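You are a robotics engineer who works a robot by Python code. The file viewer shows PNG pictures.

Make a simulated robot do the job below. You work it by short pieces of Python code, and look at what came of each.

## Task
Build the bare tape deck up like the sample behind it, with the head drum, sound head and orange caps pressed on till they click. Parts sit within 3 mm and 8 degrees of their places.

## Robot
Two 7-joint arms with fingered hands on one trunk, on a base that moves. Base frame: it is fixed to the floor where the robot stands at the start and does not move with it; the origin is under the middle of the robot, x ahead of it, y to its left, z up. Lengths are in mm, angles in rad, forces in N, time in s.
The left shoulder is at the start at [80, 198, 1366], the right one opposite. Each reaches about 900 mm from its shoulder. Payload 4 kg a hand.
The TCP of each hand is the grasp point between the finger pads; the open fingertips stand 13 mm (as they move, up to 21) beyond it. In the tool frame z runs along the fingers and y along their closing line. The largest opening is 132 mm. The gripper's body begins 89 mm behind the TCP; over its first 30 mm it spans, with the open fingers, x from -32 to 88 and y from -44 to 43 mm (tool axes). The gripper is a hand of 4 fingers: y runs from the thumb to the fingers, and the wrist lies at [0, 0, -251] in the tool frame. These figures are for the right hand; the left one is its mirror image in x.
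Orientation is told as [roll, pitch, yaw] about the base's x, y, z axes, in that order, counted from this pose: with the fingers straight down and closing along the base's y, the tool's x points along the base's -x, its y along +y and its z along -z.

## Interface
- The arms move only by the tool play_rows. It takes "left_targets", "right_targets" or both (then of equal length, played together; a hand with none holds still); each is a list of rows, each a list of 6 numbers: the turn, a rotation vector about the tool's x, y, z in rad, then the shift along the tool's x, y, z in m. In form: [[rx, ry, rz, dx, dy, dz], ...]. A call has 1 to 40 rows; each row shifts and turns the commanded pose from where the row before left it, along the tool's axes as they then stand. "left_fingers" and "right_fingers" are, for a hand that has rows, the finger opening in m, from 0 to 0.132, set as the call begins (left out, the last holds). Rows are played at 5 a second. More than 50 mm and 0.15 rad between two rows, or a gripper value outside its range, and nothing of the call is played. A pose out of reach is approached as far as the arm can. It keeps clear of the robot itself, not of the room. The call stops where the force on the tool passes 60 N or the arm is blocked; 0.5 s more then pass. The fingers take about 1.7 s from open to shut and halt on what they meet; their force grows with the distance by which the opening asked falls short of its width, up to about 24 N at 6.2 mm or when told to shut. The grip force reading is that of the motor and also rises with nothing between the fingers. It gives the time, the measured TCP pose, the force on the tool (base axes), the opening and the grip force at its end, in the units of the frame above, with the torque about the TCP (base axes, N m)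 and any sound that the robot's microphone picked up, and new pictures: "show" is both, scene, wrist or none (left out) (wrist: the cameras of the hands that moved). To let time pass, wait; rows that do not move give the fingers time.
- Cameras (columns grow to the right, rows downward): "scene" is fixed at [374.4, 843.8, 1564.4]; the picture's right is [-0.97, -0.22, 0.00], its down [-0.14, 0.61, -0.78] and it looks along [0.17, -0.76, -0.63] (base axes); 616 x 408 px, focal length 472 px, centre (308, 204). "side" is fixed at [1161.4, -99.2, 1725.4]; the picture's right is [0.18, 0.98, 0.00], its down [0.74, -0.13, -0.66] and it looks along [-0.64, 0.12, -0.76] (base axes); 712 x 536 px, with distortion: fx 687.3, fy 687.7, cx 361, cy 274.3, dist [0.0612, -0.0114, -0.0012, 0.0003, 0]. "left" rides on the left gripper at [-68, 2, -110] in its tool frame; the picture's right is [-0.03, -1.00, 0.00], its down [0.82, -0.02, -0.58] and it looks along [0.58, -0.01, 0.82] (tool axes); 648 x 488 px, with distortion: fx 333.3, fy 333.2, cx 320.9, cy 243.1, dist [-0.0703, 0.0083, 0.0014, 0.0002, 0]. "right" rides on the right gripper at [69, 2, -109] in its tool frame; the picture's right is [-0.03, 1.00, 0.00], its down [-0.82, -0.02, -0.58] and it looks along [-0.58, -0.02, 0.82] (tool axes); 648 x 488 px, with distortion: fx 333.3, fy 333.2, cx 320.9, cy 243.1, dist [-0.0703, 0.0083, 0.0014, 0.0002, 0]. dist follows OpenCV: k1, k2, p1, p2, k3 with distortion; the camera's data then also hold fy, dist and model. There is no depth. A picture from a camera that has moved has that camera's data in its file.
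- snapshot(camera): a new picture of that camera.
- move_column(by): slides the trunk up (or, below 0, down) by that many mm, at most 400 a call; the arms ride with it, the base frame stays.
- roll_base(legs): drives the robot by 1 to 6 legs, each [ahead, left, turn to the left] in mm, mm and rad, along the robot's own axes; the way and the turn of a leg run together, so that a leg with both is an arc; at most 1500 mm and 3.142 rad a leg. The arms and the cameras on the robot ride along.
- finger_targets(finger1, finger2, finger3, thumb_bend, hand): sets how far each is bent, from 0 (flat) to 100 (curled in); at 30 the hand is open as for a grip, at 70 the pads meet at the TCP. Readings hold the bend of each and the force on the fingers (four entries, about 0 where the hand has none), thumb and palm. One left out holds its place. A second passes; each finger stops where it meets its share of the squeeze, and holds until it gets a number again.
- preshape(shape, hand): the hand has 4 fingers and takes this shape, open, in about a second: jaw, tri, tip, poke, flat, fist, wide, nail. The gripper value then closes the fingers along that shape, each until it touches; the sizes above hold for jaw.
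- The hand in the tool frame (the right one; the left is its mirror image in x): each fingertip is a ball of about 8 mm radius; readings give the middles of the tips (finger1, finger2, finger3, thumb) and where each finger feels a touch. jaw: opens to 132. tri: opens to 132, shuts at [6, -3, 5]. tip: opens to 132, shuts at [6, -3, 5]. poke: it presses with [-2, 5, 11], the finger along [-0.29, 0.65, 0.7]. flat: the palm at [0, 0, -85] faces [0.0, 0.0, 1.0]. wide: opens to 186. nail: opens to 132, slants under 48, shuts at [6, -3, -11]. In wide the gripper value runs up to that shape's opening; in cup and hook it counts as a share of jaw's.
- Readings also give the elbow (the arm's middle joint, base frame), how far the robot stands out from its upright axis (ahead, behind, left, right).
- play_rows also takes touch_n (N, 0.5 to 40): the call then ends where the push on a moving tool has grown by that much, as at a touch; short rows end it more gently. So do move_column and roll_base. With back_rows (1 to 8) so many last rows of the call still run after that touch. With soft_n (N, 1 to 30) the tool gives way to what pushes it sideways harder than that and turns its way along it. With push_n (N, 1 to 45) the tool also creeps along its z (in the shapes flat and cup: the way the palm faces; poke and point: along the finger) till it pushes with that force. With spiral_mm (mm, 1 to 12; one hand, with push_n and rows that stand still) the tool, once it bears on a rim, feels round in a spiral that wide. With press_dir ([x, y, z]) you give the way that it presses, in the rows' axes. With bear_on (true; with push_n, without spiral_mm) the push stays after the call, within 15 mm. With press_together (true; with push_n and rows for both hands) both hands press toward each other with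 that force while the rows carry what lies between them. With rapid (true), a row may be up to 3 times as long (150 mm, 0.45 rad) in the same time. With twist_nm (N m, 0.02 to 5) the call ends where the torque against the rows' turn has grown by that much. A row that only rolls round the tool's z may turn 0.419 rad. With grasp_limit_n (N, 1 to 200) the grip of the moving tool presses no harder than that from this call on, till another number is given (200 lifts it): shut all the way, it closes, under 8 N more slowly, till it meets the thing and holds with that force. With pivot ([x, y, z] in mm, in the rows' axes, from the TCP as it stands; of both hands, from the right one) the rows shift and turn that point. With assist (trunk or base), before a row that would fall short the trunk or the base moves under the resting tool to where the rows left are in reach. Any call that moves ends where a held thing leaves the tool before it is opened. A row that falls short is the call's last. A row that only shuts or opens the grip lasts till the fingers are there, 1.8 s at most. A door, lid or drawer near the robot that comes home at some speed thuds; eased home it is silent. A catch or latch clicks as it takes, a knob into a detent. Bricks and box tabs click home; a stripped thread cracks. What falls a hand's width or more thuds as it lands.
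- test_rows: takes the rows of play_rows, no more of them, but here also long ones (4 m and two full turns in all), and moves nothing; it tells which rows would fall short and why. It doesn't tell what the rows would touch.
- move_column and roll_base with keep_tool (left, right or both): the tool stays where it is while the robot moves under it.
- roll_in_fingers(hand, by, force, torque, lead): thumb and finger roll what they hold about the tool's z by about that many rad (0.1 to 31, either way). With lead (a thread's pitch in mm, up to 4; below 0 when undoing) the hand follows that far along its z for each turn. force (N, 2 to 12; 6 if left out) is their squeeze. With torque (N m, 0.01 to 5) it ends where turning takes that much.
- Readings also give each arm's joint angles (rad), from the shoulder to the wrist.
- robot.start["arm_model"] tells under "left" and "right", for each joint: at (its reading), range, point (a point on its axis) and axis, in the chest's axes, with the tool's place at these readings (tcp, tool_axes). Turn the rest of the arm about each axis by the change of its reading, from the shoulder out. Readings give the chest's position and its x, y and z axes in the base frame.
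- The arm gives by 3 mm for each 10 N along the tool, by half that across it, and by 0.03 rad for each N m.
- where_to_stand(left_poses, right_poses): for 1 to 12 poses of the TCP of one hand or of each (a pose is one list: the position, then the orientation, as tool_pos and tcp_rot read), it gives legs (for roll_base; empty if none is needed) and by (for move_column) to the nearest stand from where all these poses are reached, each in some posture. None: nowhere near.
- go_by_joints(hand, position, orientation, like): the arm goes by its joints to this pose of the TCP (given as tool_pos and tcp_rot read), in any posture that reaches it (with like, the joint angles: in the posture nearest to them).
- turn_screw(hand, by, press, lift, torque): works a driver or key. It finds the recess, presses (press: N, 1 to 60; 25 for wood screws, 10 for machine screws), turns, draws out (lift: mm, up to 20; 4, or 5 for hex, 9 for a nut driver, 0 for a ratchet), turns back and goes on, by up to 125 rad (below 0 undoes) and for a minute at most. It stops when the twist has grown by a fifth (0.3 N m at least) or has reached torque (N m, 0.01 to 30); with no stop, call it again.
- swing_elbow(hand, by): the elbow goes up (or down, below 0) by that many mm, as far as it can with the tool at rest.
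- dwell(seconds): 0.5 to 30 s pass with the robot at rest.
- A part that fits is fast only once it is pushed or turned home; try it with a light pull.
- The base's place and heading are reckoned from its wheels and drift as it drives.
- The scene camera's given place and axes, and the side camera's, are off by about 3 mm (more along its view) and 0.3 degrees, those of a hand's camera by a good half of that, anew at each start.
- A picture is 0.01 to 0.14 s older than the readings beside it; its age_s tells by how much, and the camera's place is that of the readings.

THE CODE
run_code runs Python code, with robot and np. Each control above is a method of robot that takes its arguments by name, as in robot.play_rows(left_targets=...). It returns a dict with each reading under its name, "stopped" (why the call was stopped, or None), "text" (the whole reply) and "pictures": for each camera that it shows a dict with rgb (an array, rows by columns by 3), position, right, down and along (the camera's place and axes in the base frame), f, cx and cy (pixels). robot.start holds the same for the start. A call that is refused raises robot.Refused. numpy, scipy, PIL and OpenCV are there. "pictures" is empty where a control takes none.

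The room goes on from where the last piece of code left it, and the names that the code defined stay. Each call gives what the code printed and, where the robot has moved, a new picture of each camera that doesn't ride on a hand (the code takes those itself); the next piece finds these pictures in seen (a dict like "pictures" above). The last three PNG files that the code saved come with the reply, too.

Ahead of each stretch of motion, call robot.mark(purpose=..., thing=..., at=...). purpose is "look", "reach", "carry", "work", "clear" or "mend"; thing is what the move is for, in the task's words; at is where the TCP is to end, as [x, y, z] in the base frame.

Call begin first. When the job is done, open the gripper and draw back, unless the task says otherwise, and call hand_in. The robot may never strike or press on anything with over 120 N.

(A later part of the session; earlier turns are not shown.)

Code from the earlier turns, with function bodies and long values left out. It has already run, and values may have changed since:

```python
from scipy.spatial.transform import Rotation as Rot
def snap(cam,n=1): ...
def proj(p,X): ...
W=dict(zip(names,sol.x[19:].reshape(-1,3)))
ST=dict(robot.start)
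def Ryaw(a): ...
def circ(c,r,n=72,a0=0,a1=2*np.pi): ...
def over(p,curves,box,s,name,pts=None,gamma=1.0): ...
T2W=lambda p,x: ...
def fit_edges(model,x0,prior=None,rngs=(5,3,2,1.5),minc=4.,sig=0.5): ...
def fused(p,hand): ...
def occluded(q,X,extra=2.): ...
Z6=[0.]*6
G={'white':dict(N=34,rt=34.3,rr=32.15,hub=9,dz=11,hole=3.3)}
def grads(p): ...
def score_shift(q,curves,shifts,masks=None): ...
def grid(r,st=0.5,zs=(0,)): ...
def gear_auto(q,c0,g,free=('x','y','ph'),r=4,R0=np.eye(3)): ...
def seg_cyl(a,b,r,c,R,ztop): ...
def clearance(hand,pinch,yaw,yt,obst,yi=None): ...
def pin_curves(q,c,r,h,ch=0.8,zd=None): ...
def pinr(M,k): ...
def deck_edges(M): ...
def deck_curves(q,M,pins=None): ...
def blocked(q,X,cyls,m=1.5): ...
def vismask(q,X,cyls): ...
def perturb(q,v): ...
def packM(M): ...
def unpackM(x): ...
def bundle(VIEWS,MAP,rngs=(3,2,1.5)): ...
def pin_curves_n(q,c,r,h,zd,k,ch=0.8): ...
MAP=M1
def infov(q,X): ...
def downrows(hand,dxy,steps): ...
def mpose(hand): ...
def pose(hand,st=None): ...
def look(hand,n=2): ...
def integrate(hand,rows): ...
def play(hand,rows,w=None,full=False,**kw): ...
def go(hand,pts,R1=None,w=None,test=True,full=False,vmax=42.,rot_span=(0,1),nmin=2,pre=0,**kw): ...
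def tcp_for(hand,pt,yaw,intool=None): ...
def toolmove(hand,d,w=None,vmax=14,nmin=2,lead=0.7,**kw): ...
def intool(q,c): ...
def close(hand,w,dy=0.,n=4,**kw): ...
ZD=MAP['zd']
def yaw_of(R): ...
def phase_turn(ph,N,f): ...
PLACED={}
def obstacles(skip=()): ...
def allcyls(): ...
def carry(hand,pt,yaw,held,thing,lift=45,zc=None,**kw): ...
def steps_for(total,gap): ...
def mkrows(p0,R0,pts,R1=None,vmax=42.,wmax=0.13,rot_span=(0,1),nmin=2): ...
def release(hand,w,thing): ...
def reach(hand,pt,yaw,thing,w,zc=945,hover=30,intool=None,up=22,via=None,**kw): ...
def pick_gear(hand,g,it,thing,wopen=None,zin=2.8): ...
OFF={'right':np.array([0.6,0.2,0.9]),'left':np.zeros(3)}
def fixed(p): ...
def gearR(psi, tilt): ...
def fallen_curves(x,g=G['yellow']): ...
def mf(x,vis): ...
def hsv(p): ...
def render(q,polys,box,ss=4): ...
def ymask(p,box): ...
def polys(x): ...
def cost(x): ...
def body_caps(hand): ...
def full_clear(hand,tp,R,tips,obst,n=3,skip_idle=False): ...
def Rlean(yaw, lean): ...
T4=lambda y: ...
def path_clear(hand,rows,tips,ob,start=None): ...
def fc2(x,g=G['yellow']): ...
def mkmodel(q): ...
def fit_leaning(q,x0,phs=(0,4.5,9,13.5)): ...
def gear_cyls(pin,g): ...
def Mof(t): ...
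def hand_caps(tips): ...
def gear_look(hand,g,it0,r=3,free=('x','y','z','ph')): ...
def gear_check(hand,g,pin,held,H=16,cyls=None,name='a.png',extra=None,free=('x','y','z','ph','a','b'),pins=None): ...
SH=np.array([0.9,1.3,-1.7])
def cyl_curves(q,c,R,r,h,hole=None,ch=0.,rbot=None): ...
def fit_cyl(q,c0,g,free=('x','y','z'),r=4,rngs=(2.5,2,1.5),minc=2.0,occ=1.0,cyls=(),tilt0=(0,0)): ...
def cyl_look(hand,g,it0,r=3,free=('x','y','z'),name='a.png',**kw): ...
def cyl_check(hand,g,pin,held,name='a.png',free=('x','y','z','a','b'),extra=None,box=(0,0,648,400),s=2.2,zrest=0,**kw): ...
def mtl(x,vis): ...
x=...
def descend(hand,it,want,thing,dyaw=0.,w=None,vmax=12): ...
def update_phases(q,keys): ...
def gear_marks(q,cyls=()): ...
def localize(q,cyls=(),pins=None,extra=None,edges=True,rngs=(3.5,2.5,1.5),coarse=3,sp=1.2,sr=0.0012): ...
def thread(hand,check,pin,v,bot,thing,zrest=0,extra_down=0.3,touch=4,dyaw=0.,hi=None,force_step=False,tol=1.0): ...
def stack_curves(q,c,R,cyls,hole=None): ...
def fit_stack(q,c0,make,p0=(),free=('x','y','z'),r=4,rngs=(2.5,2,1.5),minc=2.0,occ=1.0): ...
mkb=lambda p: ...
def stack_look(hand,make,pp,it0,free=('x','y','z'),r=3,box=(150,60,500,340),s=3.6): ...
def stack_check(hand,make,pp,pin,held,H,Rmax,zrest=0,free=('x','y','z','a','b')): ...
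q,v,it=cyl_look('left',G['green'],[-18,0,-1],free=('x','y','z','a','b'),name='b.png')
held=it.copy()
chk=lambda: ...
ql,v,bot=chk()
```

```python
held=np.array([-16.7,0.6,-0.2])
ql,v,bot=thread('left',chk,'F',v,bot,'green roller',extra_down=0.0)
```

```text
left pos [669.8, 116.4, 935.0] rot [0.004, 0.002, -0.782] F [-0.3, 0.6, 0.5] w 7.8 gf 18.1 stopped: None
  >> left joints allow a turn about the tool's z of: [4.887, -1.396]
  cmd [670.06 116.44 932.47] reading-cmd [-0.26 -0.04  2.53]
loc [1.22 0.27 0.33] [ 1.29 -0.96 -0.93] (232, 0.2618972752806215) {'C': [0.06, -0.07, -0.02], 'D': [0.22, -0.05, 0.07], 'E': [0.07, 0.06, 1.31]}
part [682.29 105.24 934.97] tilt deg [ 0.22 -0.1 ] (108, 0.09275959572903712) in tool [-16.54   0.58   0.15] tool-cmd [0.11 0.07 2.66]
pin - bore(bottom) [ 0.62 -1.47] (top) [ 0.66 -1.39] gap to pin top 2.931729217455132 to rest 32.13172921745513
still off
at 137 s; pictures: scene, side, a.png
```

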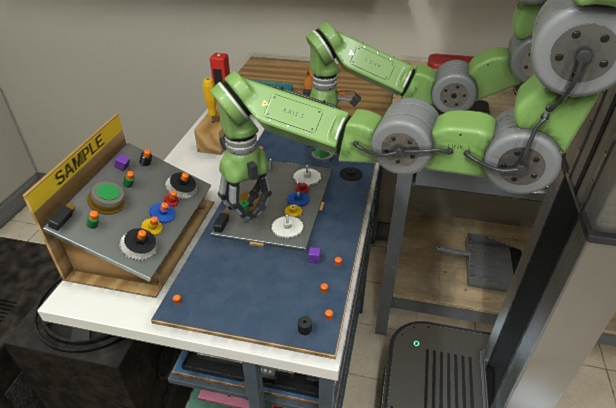

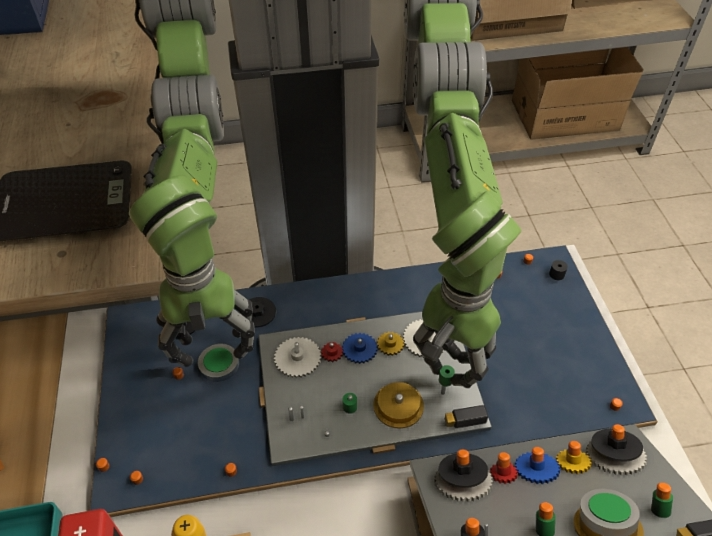

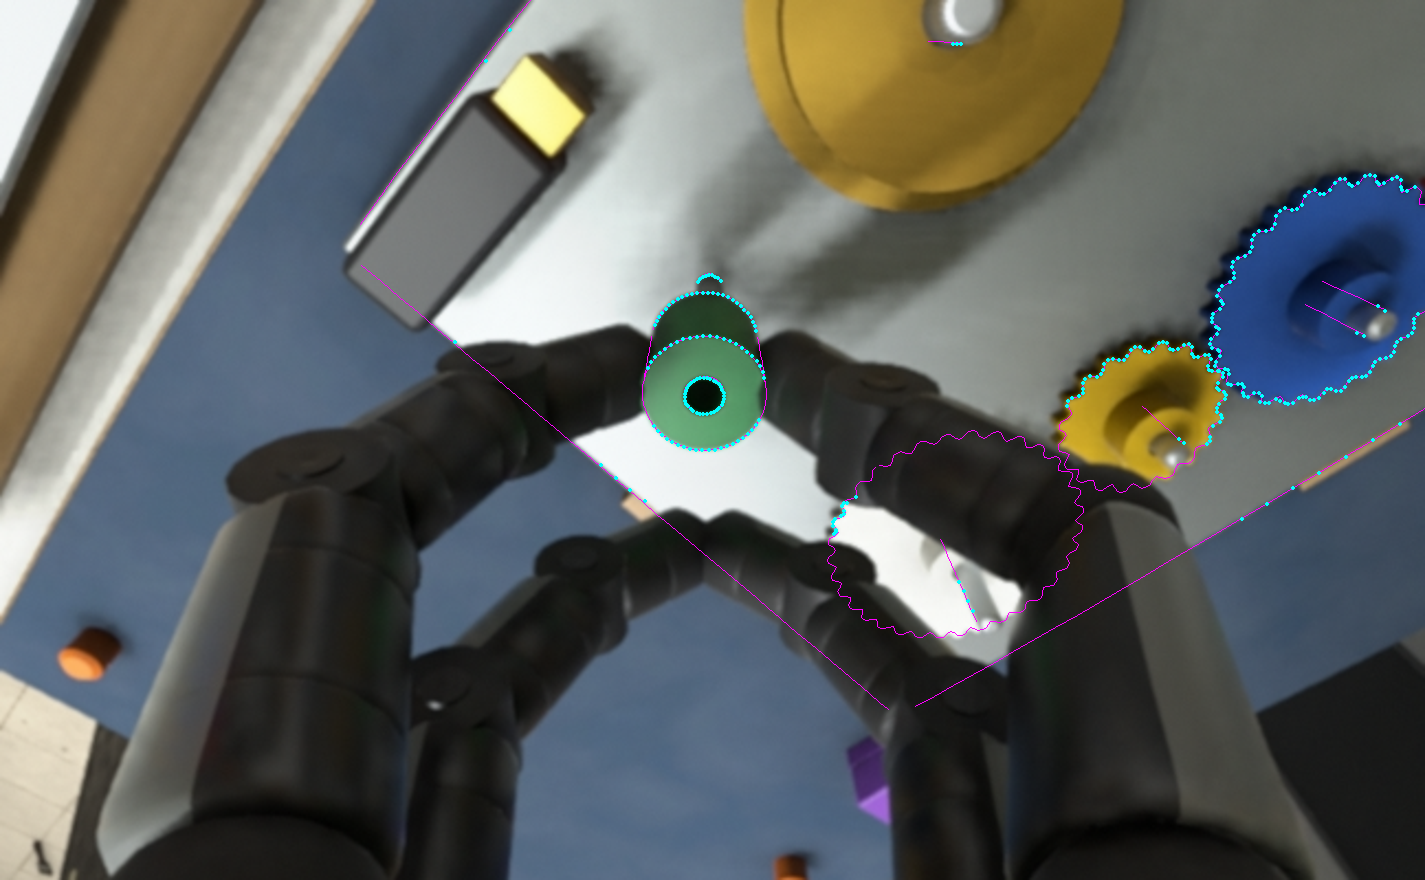

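```python
import inspect
ql,v,bot=thread('left',chk,'F',v,bot,'green roller',extra_down=0.0)
```

```text
left pos [669.0, 115.0, 933.7] rot [0.003, 0.002, -0.786] F [-0.2, -0.7, -0.4] w 7.8 gf 17.3 stopped: None
  >> left joints allow a turn about the tool's z of: [4.887, -1.396]
  cmd [670.44 115.57 931.97] reading-cmd [-1.44 -0.57  1.73]
loc [1.6  0.34 0.36] [ 0.62 -0.13 -0.25] (224, 0.1769026635254405) {'C': [-0.04, -0.0, 0.01], 'D': [0.17, -0.03, -0.13], 'E': [-0.02, -0.01, 0.67]}
part [682.56 103.66 933.91] tilt deg [ 0.19 -0.06] (108, 0.10282718087979753) in tool [-16.58   0.59   0.05] tool-cmd [-0.01 -0.6   2.02]
pin - bore(bottom) [0.37 0.12] (top) [0.39 0.19] gap to pin top 1.8749340923340476 to rest 31.074934092334047
left pos [670.5, 114.4, 905.0] rot [0.003, 0.0, -0.786] F [-0.5, 0.1, -1.0] w 7.8 gf 17.9 stopped: None
  >> left joints allow a turn about the tool's z of: [4.712, -1.396]
  cmd [670.7  115.67 900.89] reading-cmd [-0.2  -1.27  4.11]
[15.4, 0.0, 0.0, 0.0, 16.8, 0.1]
loc [1.29 1.68 0.27] [ 1.33 -1.14  0.27] (152, 0.2850061955291569) {'C': [-0.05, 0.06, 0.11], 'D': [0.1, 0.02, 0.27]}
part [683.55 104.18 906.16] tilt deg [-0.01  0.01] (99, 0.11252718815631159) in tool [-17.14   0.39  -1.44] tool-cmd [0.46 0.35 3.84]
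pin - bore(bottom) [-0.6  -0.32] (top) [-0.6  -0.33] gap to pin top -25.87042715943296 to rest 3.329572840567039
at 141 s; pictures: scene, side, a.png
```

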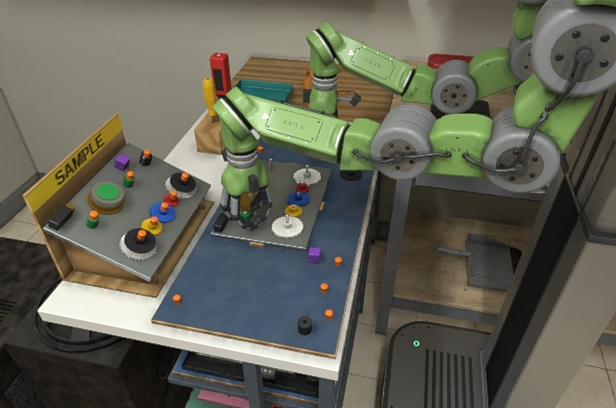

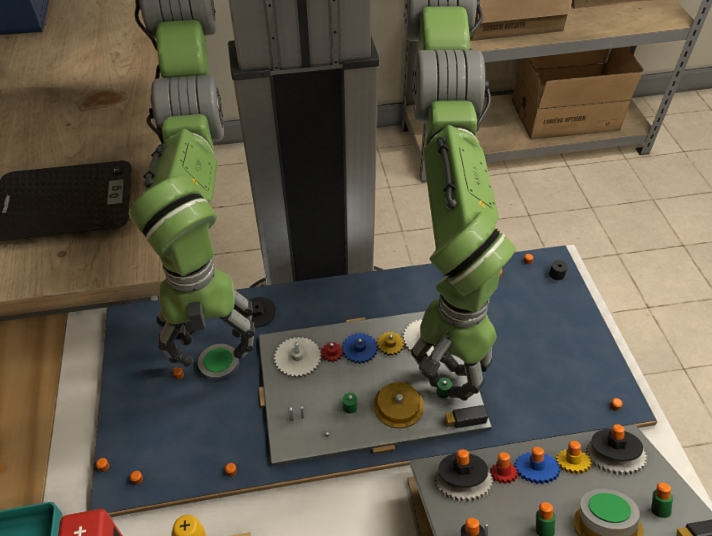

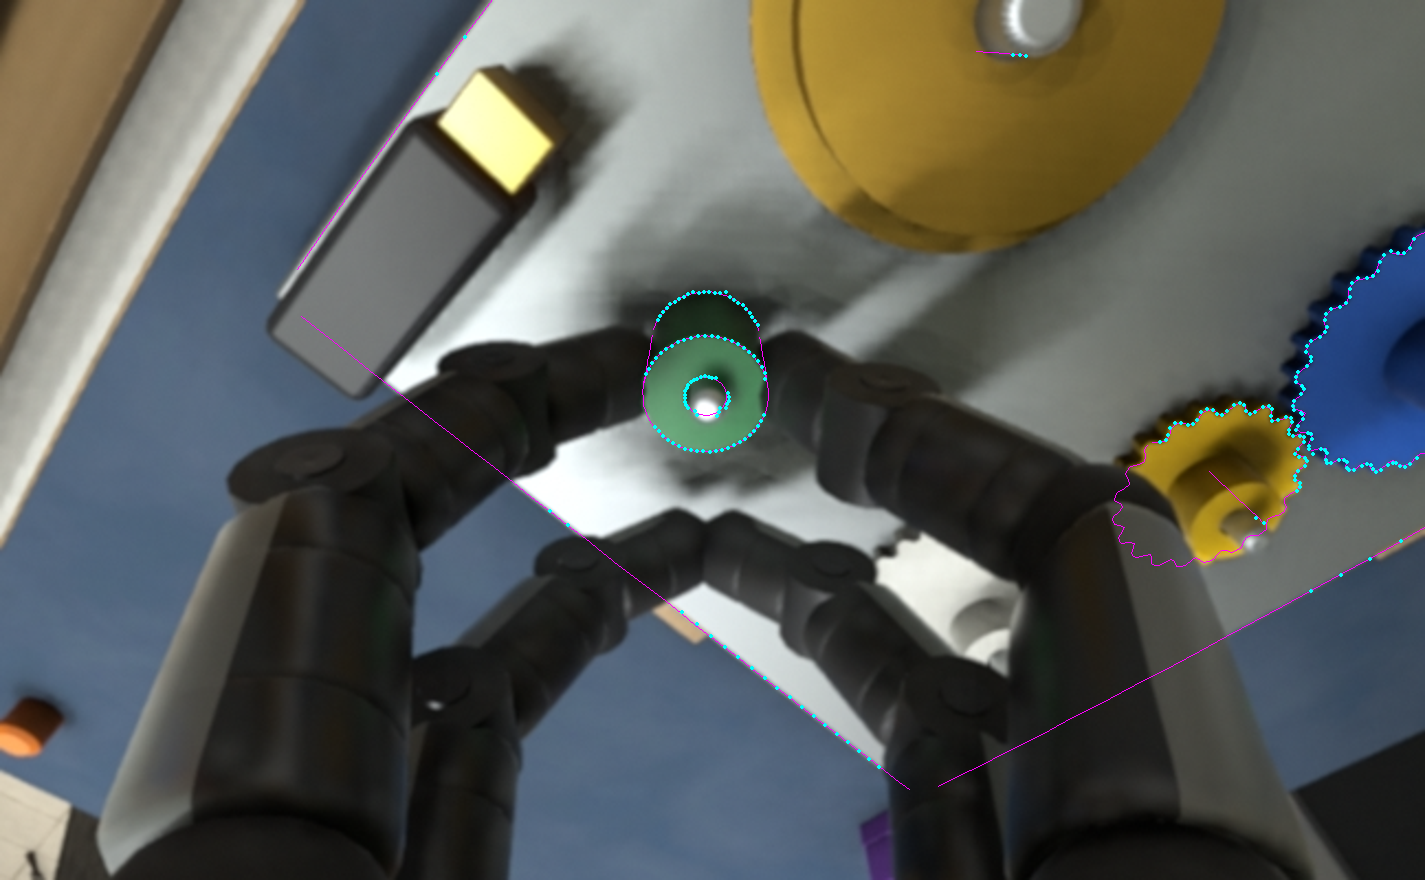

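```python
robot.mark(purpose='carry',thing='green roller',at=list(pose('left')[0]+[0,0,-2.4]))
r=play('left',downrows('left',[-0.2,-0.1],[1.2,1.2]),touch_n=3)
ql,v,bot=chk()
print(W['black'] if 'black' in W else W.keys())
```

```text
left pos [671.2, 115.1, 901.3] rot [0.003, 0.0, -0.786] F [-0.4, 0.0, 1.5] w 7.8 gf 18.6 stopped: None
  >> left joints allow a turn about the tool's z of: [4.712, -1.396]
  cmd [670.5  115.57 898.49] reading-cmd [ 0.7  -0.47  2.81]
loc [1.44 1.12 1.12] [ 1.03 -0.95  0.35] (153, 0.26054566289066916) {'C': [-0.07, 0.07, 0.06], 'D': [0.12, 0.02, -0.16]}
part [683.73 103.88 903.85] tilt deg [0.45 0.54] (110, 0.13838841069471264) in tool [-17.07   0.55  -1.35] tool-cmd [ 0.77 -0.    4.01]
pin - bore(bottom) [-0.56 -0.2 ] (top) [-0.77 -0.03] gap to pin top -28.184731401778844 to rest 1.0152685982211551
[492.08 343.72 894.74]
at 141 s; pictures: scene, side, a.png
```

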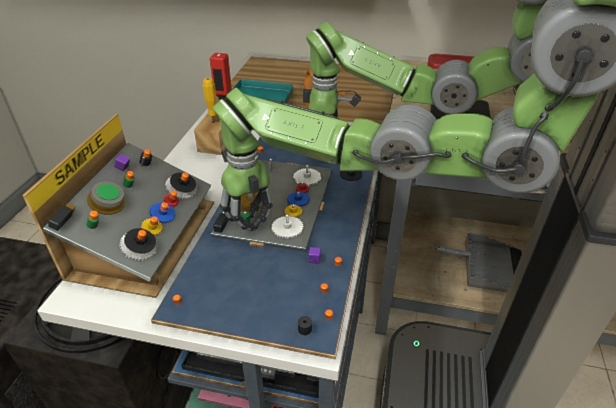

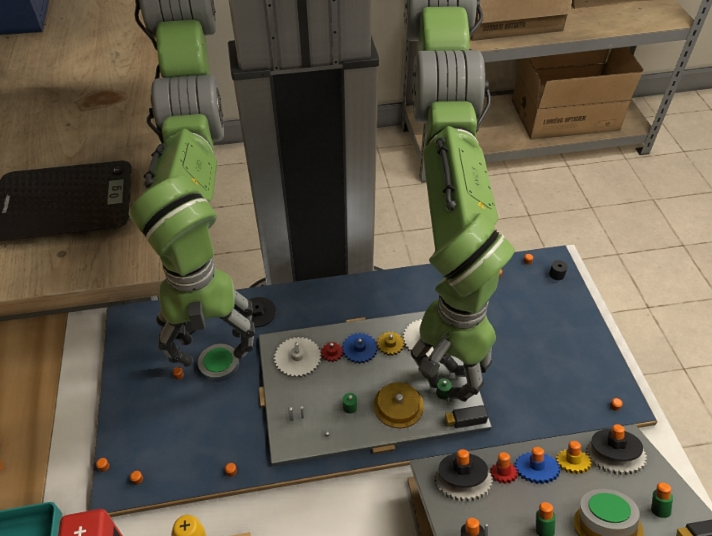

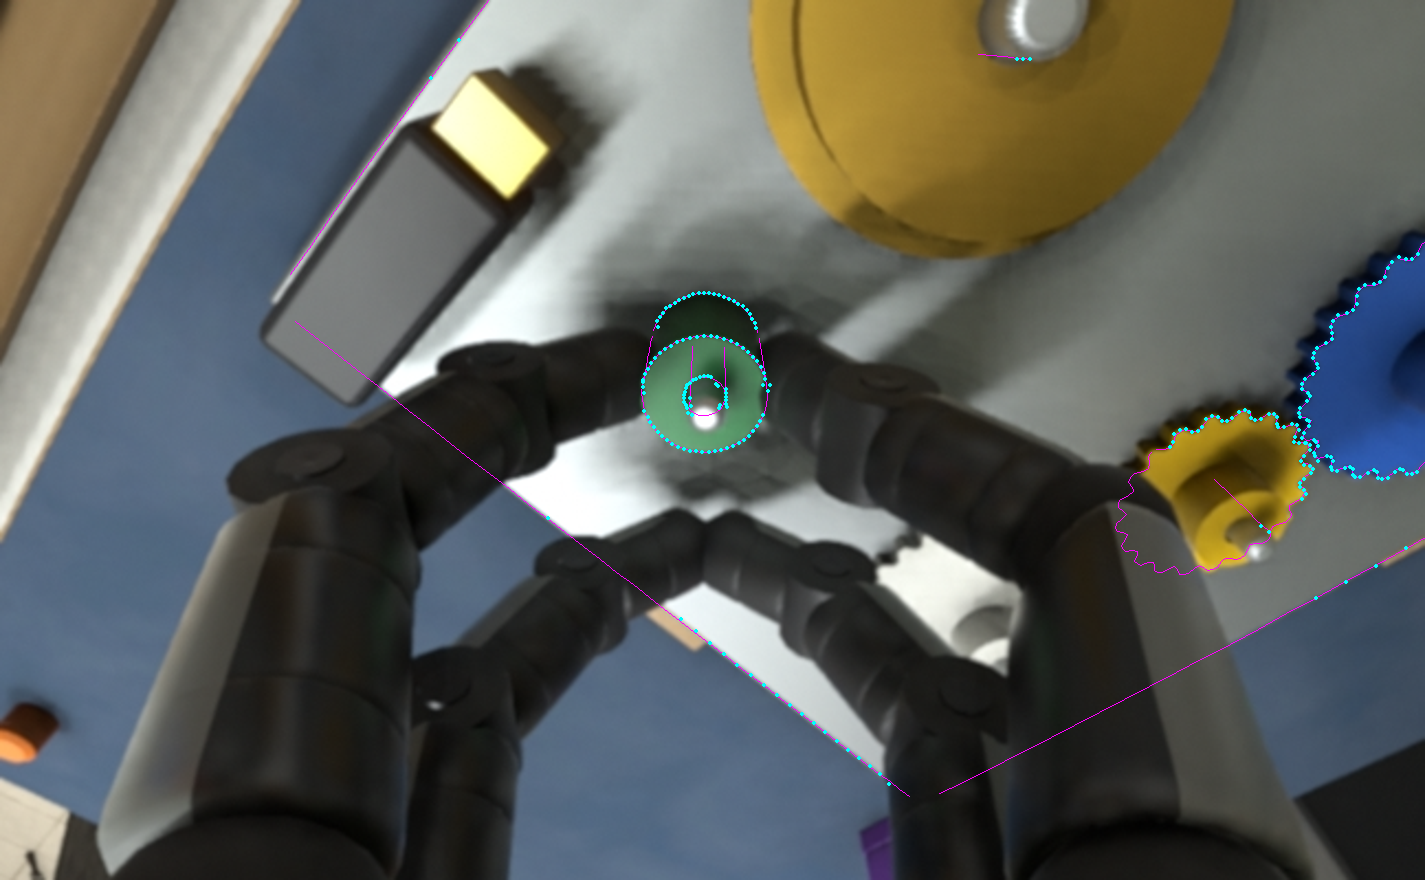

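```python
PLACED['rF']=[(MAP['xy']['F'],10,ZD,ZD+22.3)]
ob=obstacles(skip=('I',))
for yw in [-30,-45,-60,-75,-90]:
    y=np.radians(yw)
    pt=np.r_[MAP['xy']['I'],ZD+17]
    print(yw,clearance('left',pt,y,17,ob,yi=7),clearance('left',pt,y,25,ob))
    p0,R0=pose('left')
    t1=tcp_for('left',W['black']+SH,y); t2=tcp_for('left',np.r_[MAP['xy']['I'],ZD+22],y)
    rows=[]
    R1=Ryaw(y)
    rows.append([*Rot.from_matrix(R0.T@R1).as_rotvec(),*(R0.T@(t1-p0)/1000)])
    rows.append([0,0,0,*(R1.T@(t2-t1)/1000)])
    print(robot.test_rows(left_targets=[[float(x) for x in r] for r in rows])['text'][:300])
print(pose('right')[0])
```

```text
-30 [(np.float64(-1.9), 'cap'), (np.float64(23.0), 'J')] [(np.float64(3.8), 'cap'), (np.float64(14.5), 'rH0')]
every row is in reach
left fingertips at the last pose, as now bent (base frame): [[694.0, -98.0, 902.0], [657.0, -90.0, 902.0], [653.0, -98.0, 902.0], [679.0, -123.0, 902.0]]
-45 [(np.float64(2.0), 'cap'), (np.float64(21.5), 'rH0')] [(np.float64(7.5), 'cap'), (np.float64(13.1), 'rH0')]
every row is in reach
left fingertips at the last pose, as now bent (base frame): [[697.0, -101.0, 902.0], [664.0, -83.0, 902.0], [657.0, -89.0, 902.0], [676.0, -121.0, 902.0]]
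-60 [(np.float64(5.8), 'cap'), (np.float64(21.2), 'rH0')] [(np.float64(11.4), 'cap'), (np.float64(18.2), 'gA0')]
every row is in reach
left fingertips at the last pose, as now bent (base frame): [[699.0, -104.0, 902.0], [672.0, -78.0, 902.0], [664.0, -83.0, 902.0], [674.0, -118.0, 902.0]]
-75 [(np.float64(9.2), 'cap'), (np.float64(19.6), 'J')] [(np.float64(9.3), 'J'), (np.float64(15.3), 'cap')]
every row is in reach
left fingertips at the last pose, as now bent (base frame): [[701.0, -108.0, 902.0], [681.0, -76.0, 902.0], [672.0, -78.0, 902.0], [673.0, -115.0, 902.0]]
-90 [(np.float64(11.7), 'cap'), (np.float64(15.0), 'J')] [(np.float64(4.3), 'J'), (np.float64(18.8), 'cap')]
every row is in reach
left fingertips at the last pose, as now bent (base frame): [[701.0, -112.0, 902.0], [690.0, -76.0, 902.0], [681.0, -76.0, 902.0], [672.0, -112.0, 902.0]]
[ 572.05 -205.16  924.73]
at 141 s; pictures: scene, side
```

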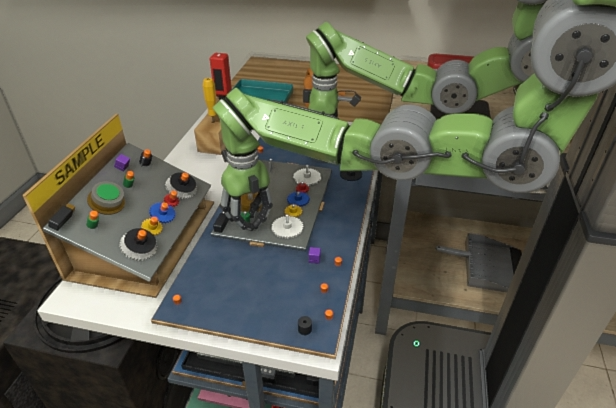

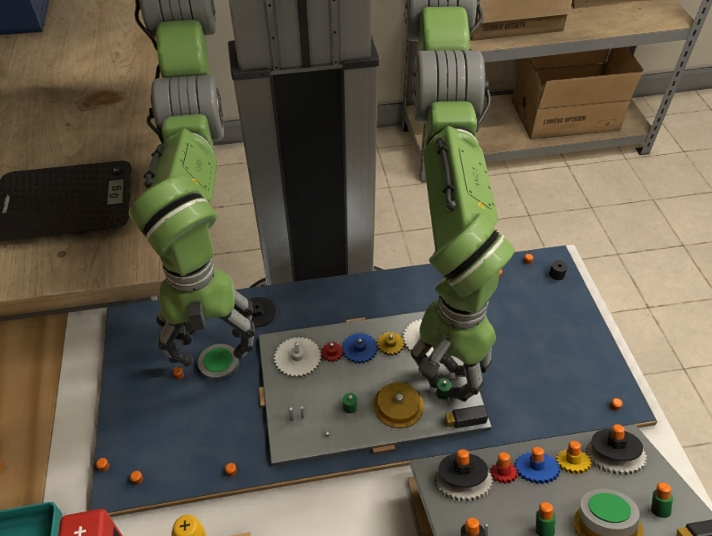

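```python
release('left',29,'green roller')
yb=np.radians(-70)
reach('left',W['black']+SH,yb,'black roller',w=42,zc=948,hover=30)
q=fused(look('left',2),'left')
print(intool(q,W['black']+SH))
G['black']=dict(r=12.,h=22.3,hole=3.3,ch=G['green'].get('ch'))
print(G['green'])
from PIL import Image
Image.fromarray(q['rgb'].astype(np.uint8)).resize((1296,976),Image.LANCZOS).save('a.png')
```

```text
left pos [670.0, 116.5, 902.6] rot [0.003, 0.002, -0.786] F [-0.7, 0.0, 0.0] w 29.5 gf 0.0 stopped: None
  >> left joints allow a turn about the tool's z of: [4.712, -1.396]
  cmd [670.5  115.57 898.49] reading-cmd [-0.5   0.93  4.11]
left pos [485.7, 360.7, 925.5] rot [0.001, 0.002, -1.222] F [-0.1, 0.1, 0.2] w 42.7 gf 0.1 stopped: None
  >> left joints allow a turn about the tool's z of: [4.014, -2.269]
  cmd [487.29 362.11 925.54] reading-cmd [-1.59 -1.41 -0.04]
[-16.86   1.63  32.79]
{'r': 10.0, 'h': 22.3, 'hole': 3.3}
at 146 s; pictures: scene, side, a.png
```

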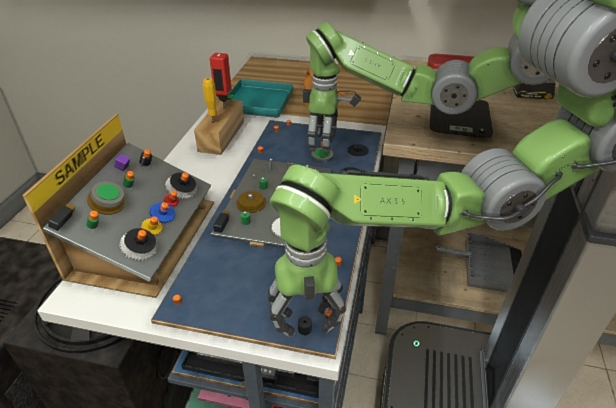

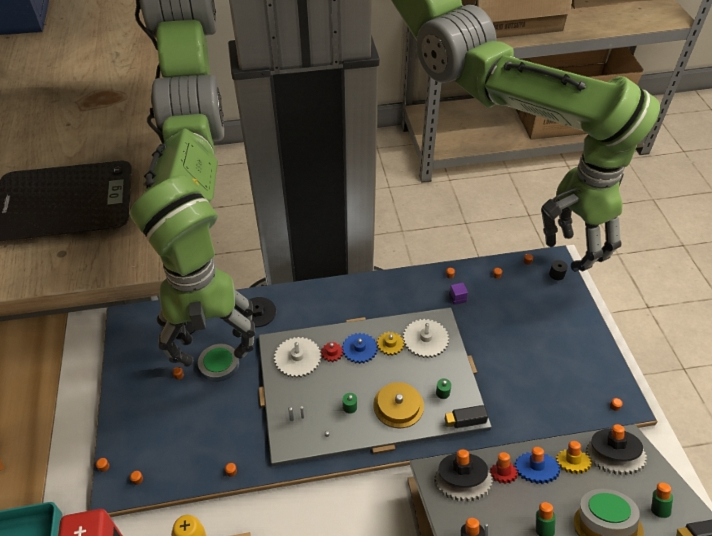

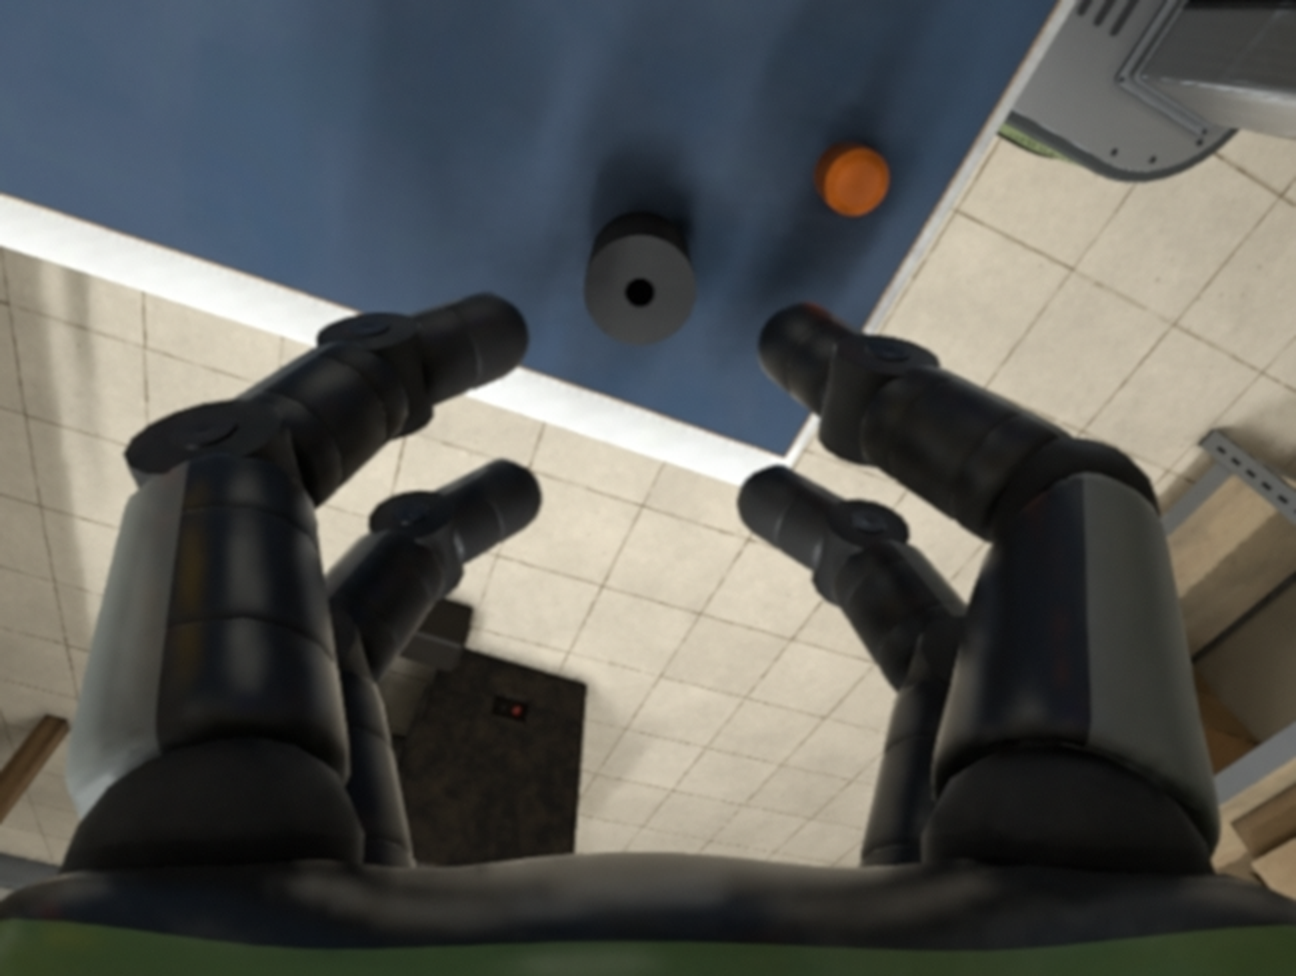

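```python
G['black']=dict(r=12.5,h=22.3,hole=3.3)
c0=W['black']+SH
v,cs,pts,st=fit_cyl(q,c0,G['black'],free=('x','y','r','hole','h'),r=3)
print(v,st,intool(q,v))
over(q,cs,(250,50,470,200),6,'a.png',gamma=0.6,pts=pts)
qb=q
qd=fused(look('right',2),'right')
print(intool(qd,W['drum']+SH))
over(qd,[],(150,30,500,280),4,'b.png',gamma=0.8)
s=fixed(snap('side',4))
over(s,[],(170,330,270,400),10,'c.png',gamma=0.9)
```

```text
[492.41 344.07 893.04   0.     0.    12.29  21.47   3.05] (152, 0.0892149184419517) [-17.56   0.77  32.79]
[-0.63  2.07 40.44]
at 146 s; pictures: a.png, b.png, c.png
```

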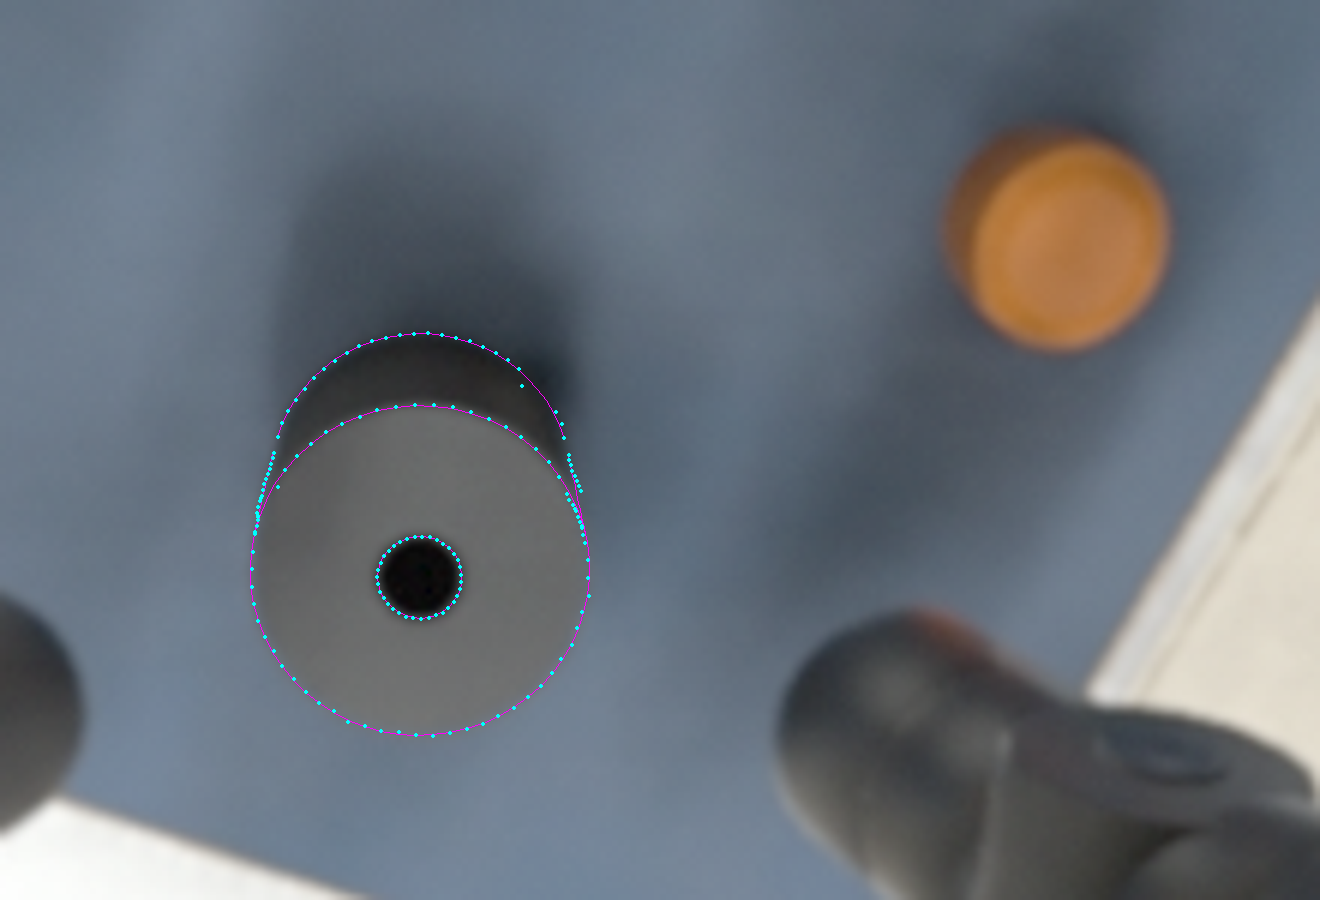

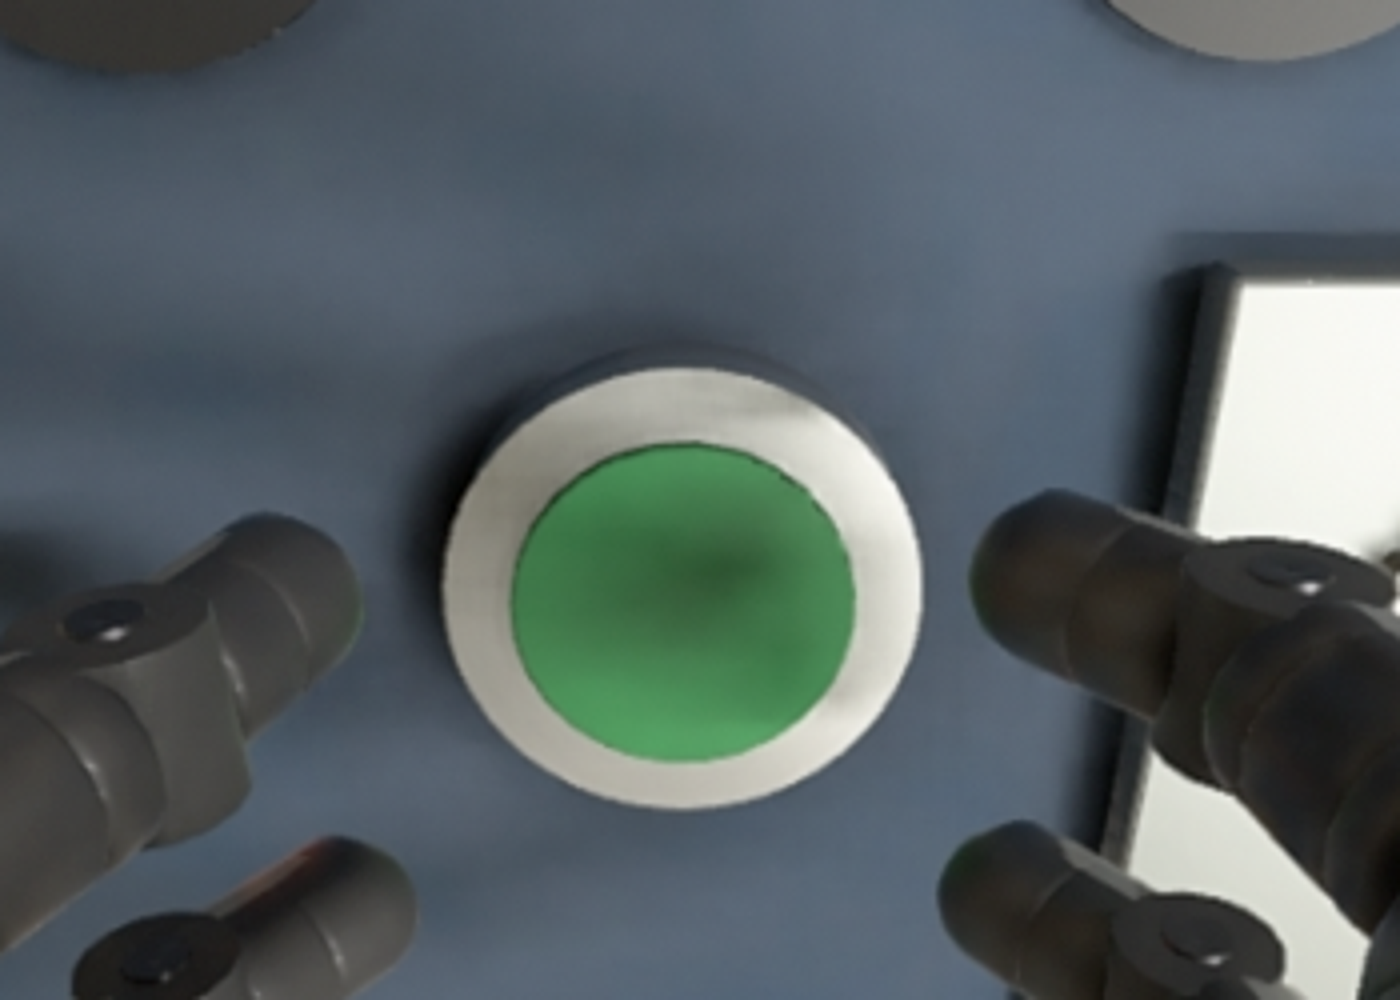

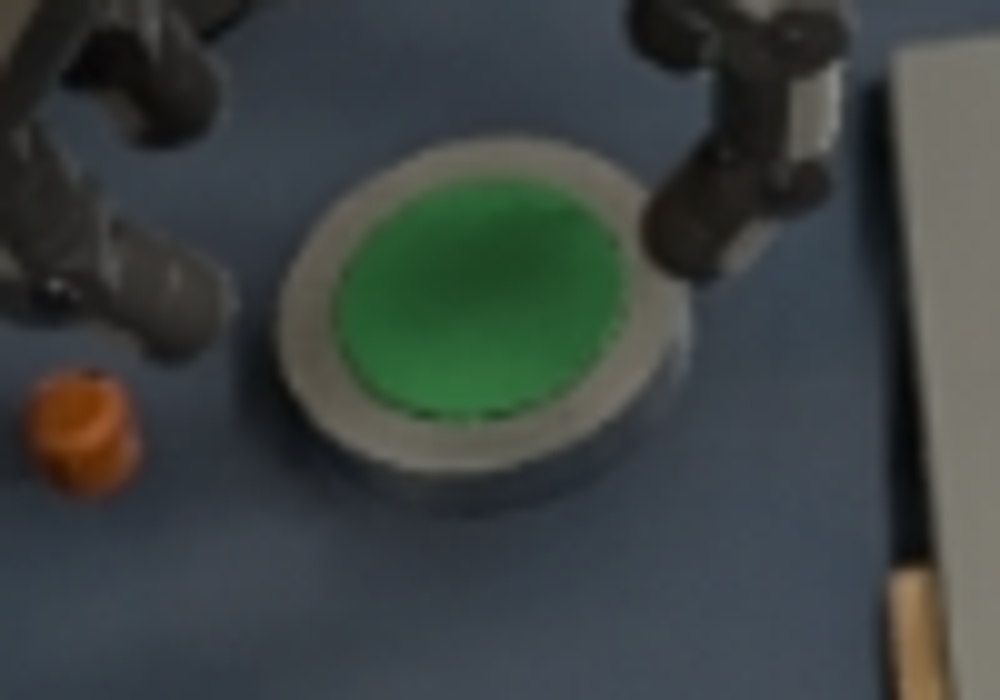

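```python
ql=localize(qd,allcyls())
print('tool-cmd',ql['tp']-pose('right')[0])
mkd=lambda p:([(p[0],p[2],0),(p[1],0,-p[3])],None)
def dmodel(x,vis):
    out=[]
    for pic in (ql,s):
        for X,m in stack_curves(pic,x[:3],np.eye(3),*mkd(x[3:])):
            out.append((pic,proj(pic,X),(m&~occluded(pic,X,1.0)) if (vis and pic is ql) else m))
    return out
v,cs,pts,st=fit_stack(ql,[572.6,-205.5,884],mkd,p0=(19.5,28,1.,14),free=('x','y','p'),r=3,minc=1.5)
print(v,st)
x,pts,st=fit_edges(dmodel,np.r_[v[:3],v[5:]],rngs=(2.5,2,1.5),minc=1.5)
print(x,st,intool(ql,x[:3]))
over(ql,[X for X,m in stack_curves(ql,x[:3],np.eye(3),*mkd(x[3:]))],(230,90,410,250),7,'a.png',gamma=0.7,pts=np.vstack([a[1] for a in pts if a[0] is ql]))
over(s,[X for X,m in stack_curves(s,x[:3],np.eye(3),*mkd(x[3:]))],(185,330,255,395),14,'b.png',gamma=0.7)
```

```text
loc [ 0.32 -0.1  -1.75] [-1.07  0.12  0.56] (188, 0.19069355065606622) {'A': [-0.13, -0.32, -0.22], 'B': [0.28, 0.04, -0.12]}
tool-cmd [ 0.23 -2.82 -1.12]
Traceback (most recent call last):
  File "code87", line 10, in <module>
    v,cs,pts,st=fit_stack(ql,[572.6,-205.5,884],mkd,p0=(19.5,28,1.,14),free=('x','y','p'),r=3,minc=1.5)
                ~~~~~~~~~^^^^^^^^^^^^^^^^^^^^^^^^^^^^^^^^^^^^^^^^^^^^^^^^^^^^^^^^^^^^^^^^^^^^^^^^^^^^^^
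  File "code71", line 30, in fit_stack
    x,pts,st=fit_edges(m_,v0[idx],rngs=rngs,minc=minc)
             ~~~~~~~~~^^^^^^^^^^^^^^^^^^^^^^^^^^^^^^^^
  File "code17", line 27, in fit_edges
    s=least_squares(f,x,loss='soft_l1' if rng>2.5 else 'cauchy',x_scale='jac'); x=s.x
  File "code17", line 25, in f
    r=[(((uv-e)*n).sum(1)*w_)[ok]/sig for (p,uv,m),(e,n,ok,w_) in zip(model(x,False),T)]
          ~~^~
ValueError: operands could not be broadcast together with shapes (30,2) (80,2)
at 146 s; pictures: none, as the robot has not moved
```

```python
mkd=lambda p:([(p[0],min(p[2],2.4),0),(p[1],0,-p[3])],None)
x0=np.array([*T2W(ql,[-0.6,2,41.5]),19.5,28,1.,13])
v,cs,pts,st=fit_stack(ql,x0[:3],lambda p:mkd(x0[3:]),free=('x','y'),r=3,minc=1.5)
x0[:3]=v[:3]; print(x0,st)
x,pts,st=fit_edges(dmodel,x0,rngs=(2.5,2,1.5),minc=1.5)
print(x,st,intool(ql,x[:3]))
over(ql,[X for X,m in stack_curves(ql,x[:3],np.eye(3),*mkd(x[3:]))],(230,90,410,250),7,'a.png',gamma=0.7,pts=np.vstack([a[1] for a in pts if a[0] is ql]))
over(s,[X for X,m in stack_curves(s,x[:3],np.eye(3),*mkd(x[3:]))],(185,330,255,395),14,'b.png',gamma=0.7)
```

```text
[ 574.93 -207.34  882.13   19.5    28.      1.     13.  ] (160, 0.42134553618027293)
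Traceback (most recent call last):
  File "code89", line 5, in <module>
    x,pts,st=fit_edges(dmodel,x0,rngs=(2.5,2,1.5),minc=1.5)
             ~~~~~~~~~^^^^^^^^^^^^^^^^^^^^^^^^^^^^^^^^^^^^^
  File "code17", line 27, in fit_edges
    s=least_squares(f,x,loss='soft_l1' if rng>2.5 else 'cauchy',x_scale='jac'); x=s.x
  File "code17", line 25, in f
    r=[(((uv-e)*n).sum(1)*w_)[ok]/sig for (p,uv,m),(e,n,ok,w_) in zip(model(x,False),T)]
          ~~^~
ValueError: operands could not be broadcast together with shapes (80,2) (30,2)
at 146 s; pictures: none, as the robot has not moved
```

```python
mkd=lambda p:([(p[0],min(p[2],2.4),0),(p[1],0,-max(p[3],5))],None)
def dcurves(pic,x):
    c=x[:3]; cam=pic['position']-c; D=np.hypot(cam[0],cam[1]); a=np.arctan2(cam[1],cam[0]); b=np.arccos(min(x[4]/D,1))
    return [circ([0,0,x[5]],x[3],60,a+1.0,a+2*np.pi-1.0)+c,circ([0,0,0],x[3],20,a-0.9,a+0.9)+c,circ([0,0,0],x[4],80)+c,circ([0,0,-x[6]],x[4],30,a-b+0.25,a+b-0.25)+c]
def dmodel(x,vis):
    return [(pic,proj(pic,X),~occluded(pic,X,1.0) if (vis and pic is ql) else np.ones(len(X),bool)) for pic in (ql,s) for X in dcurves(pic,x)]
x,pts,st=fit_edges(dmodel,x0,rngs=(2.5,2,1.5),minc=1.5,prior=lambda x:np.array([(x[5]-1)/0.3,(x[6]-13)/2]))
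print(x,st,intool(ql,x[:3]))
over(ql,dcurves(ql,x),(230,90,410,250),7,'a.png',gamma=0.7,pts=np.vstack([a[1] for a in pts if a[0] is ql]))
over(s,dcurves(s,x),(185,330,255,395),14,'b.png',gamma=0.7)
```

```text
[ 572.7  -206.55  882.88   20.98   29.09    1.41    0.03] (379, 0.08548630223738027) [-0.37  1.11 40.74]
at 146 s; pictures: a.png, b.png
```

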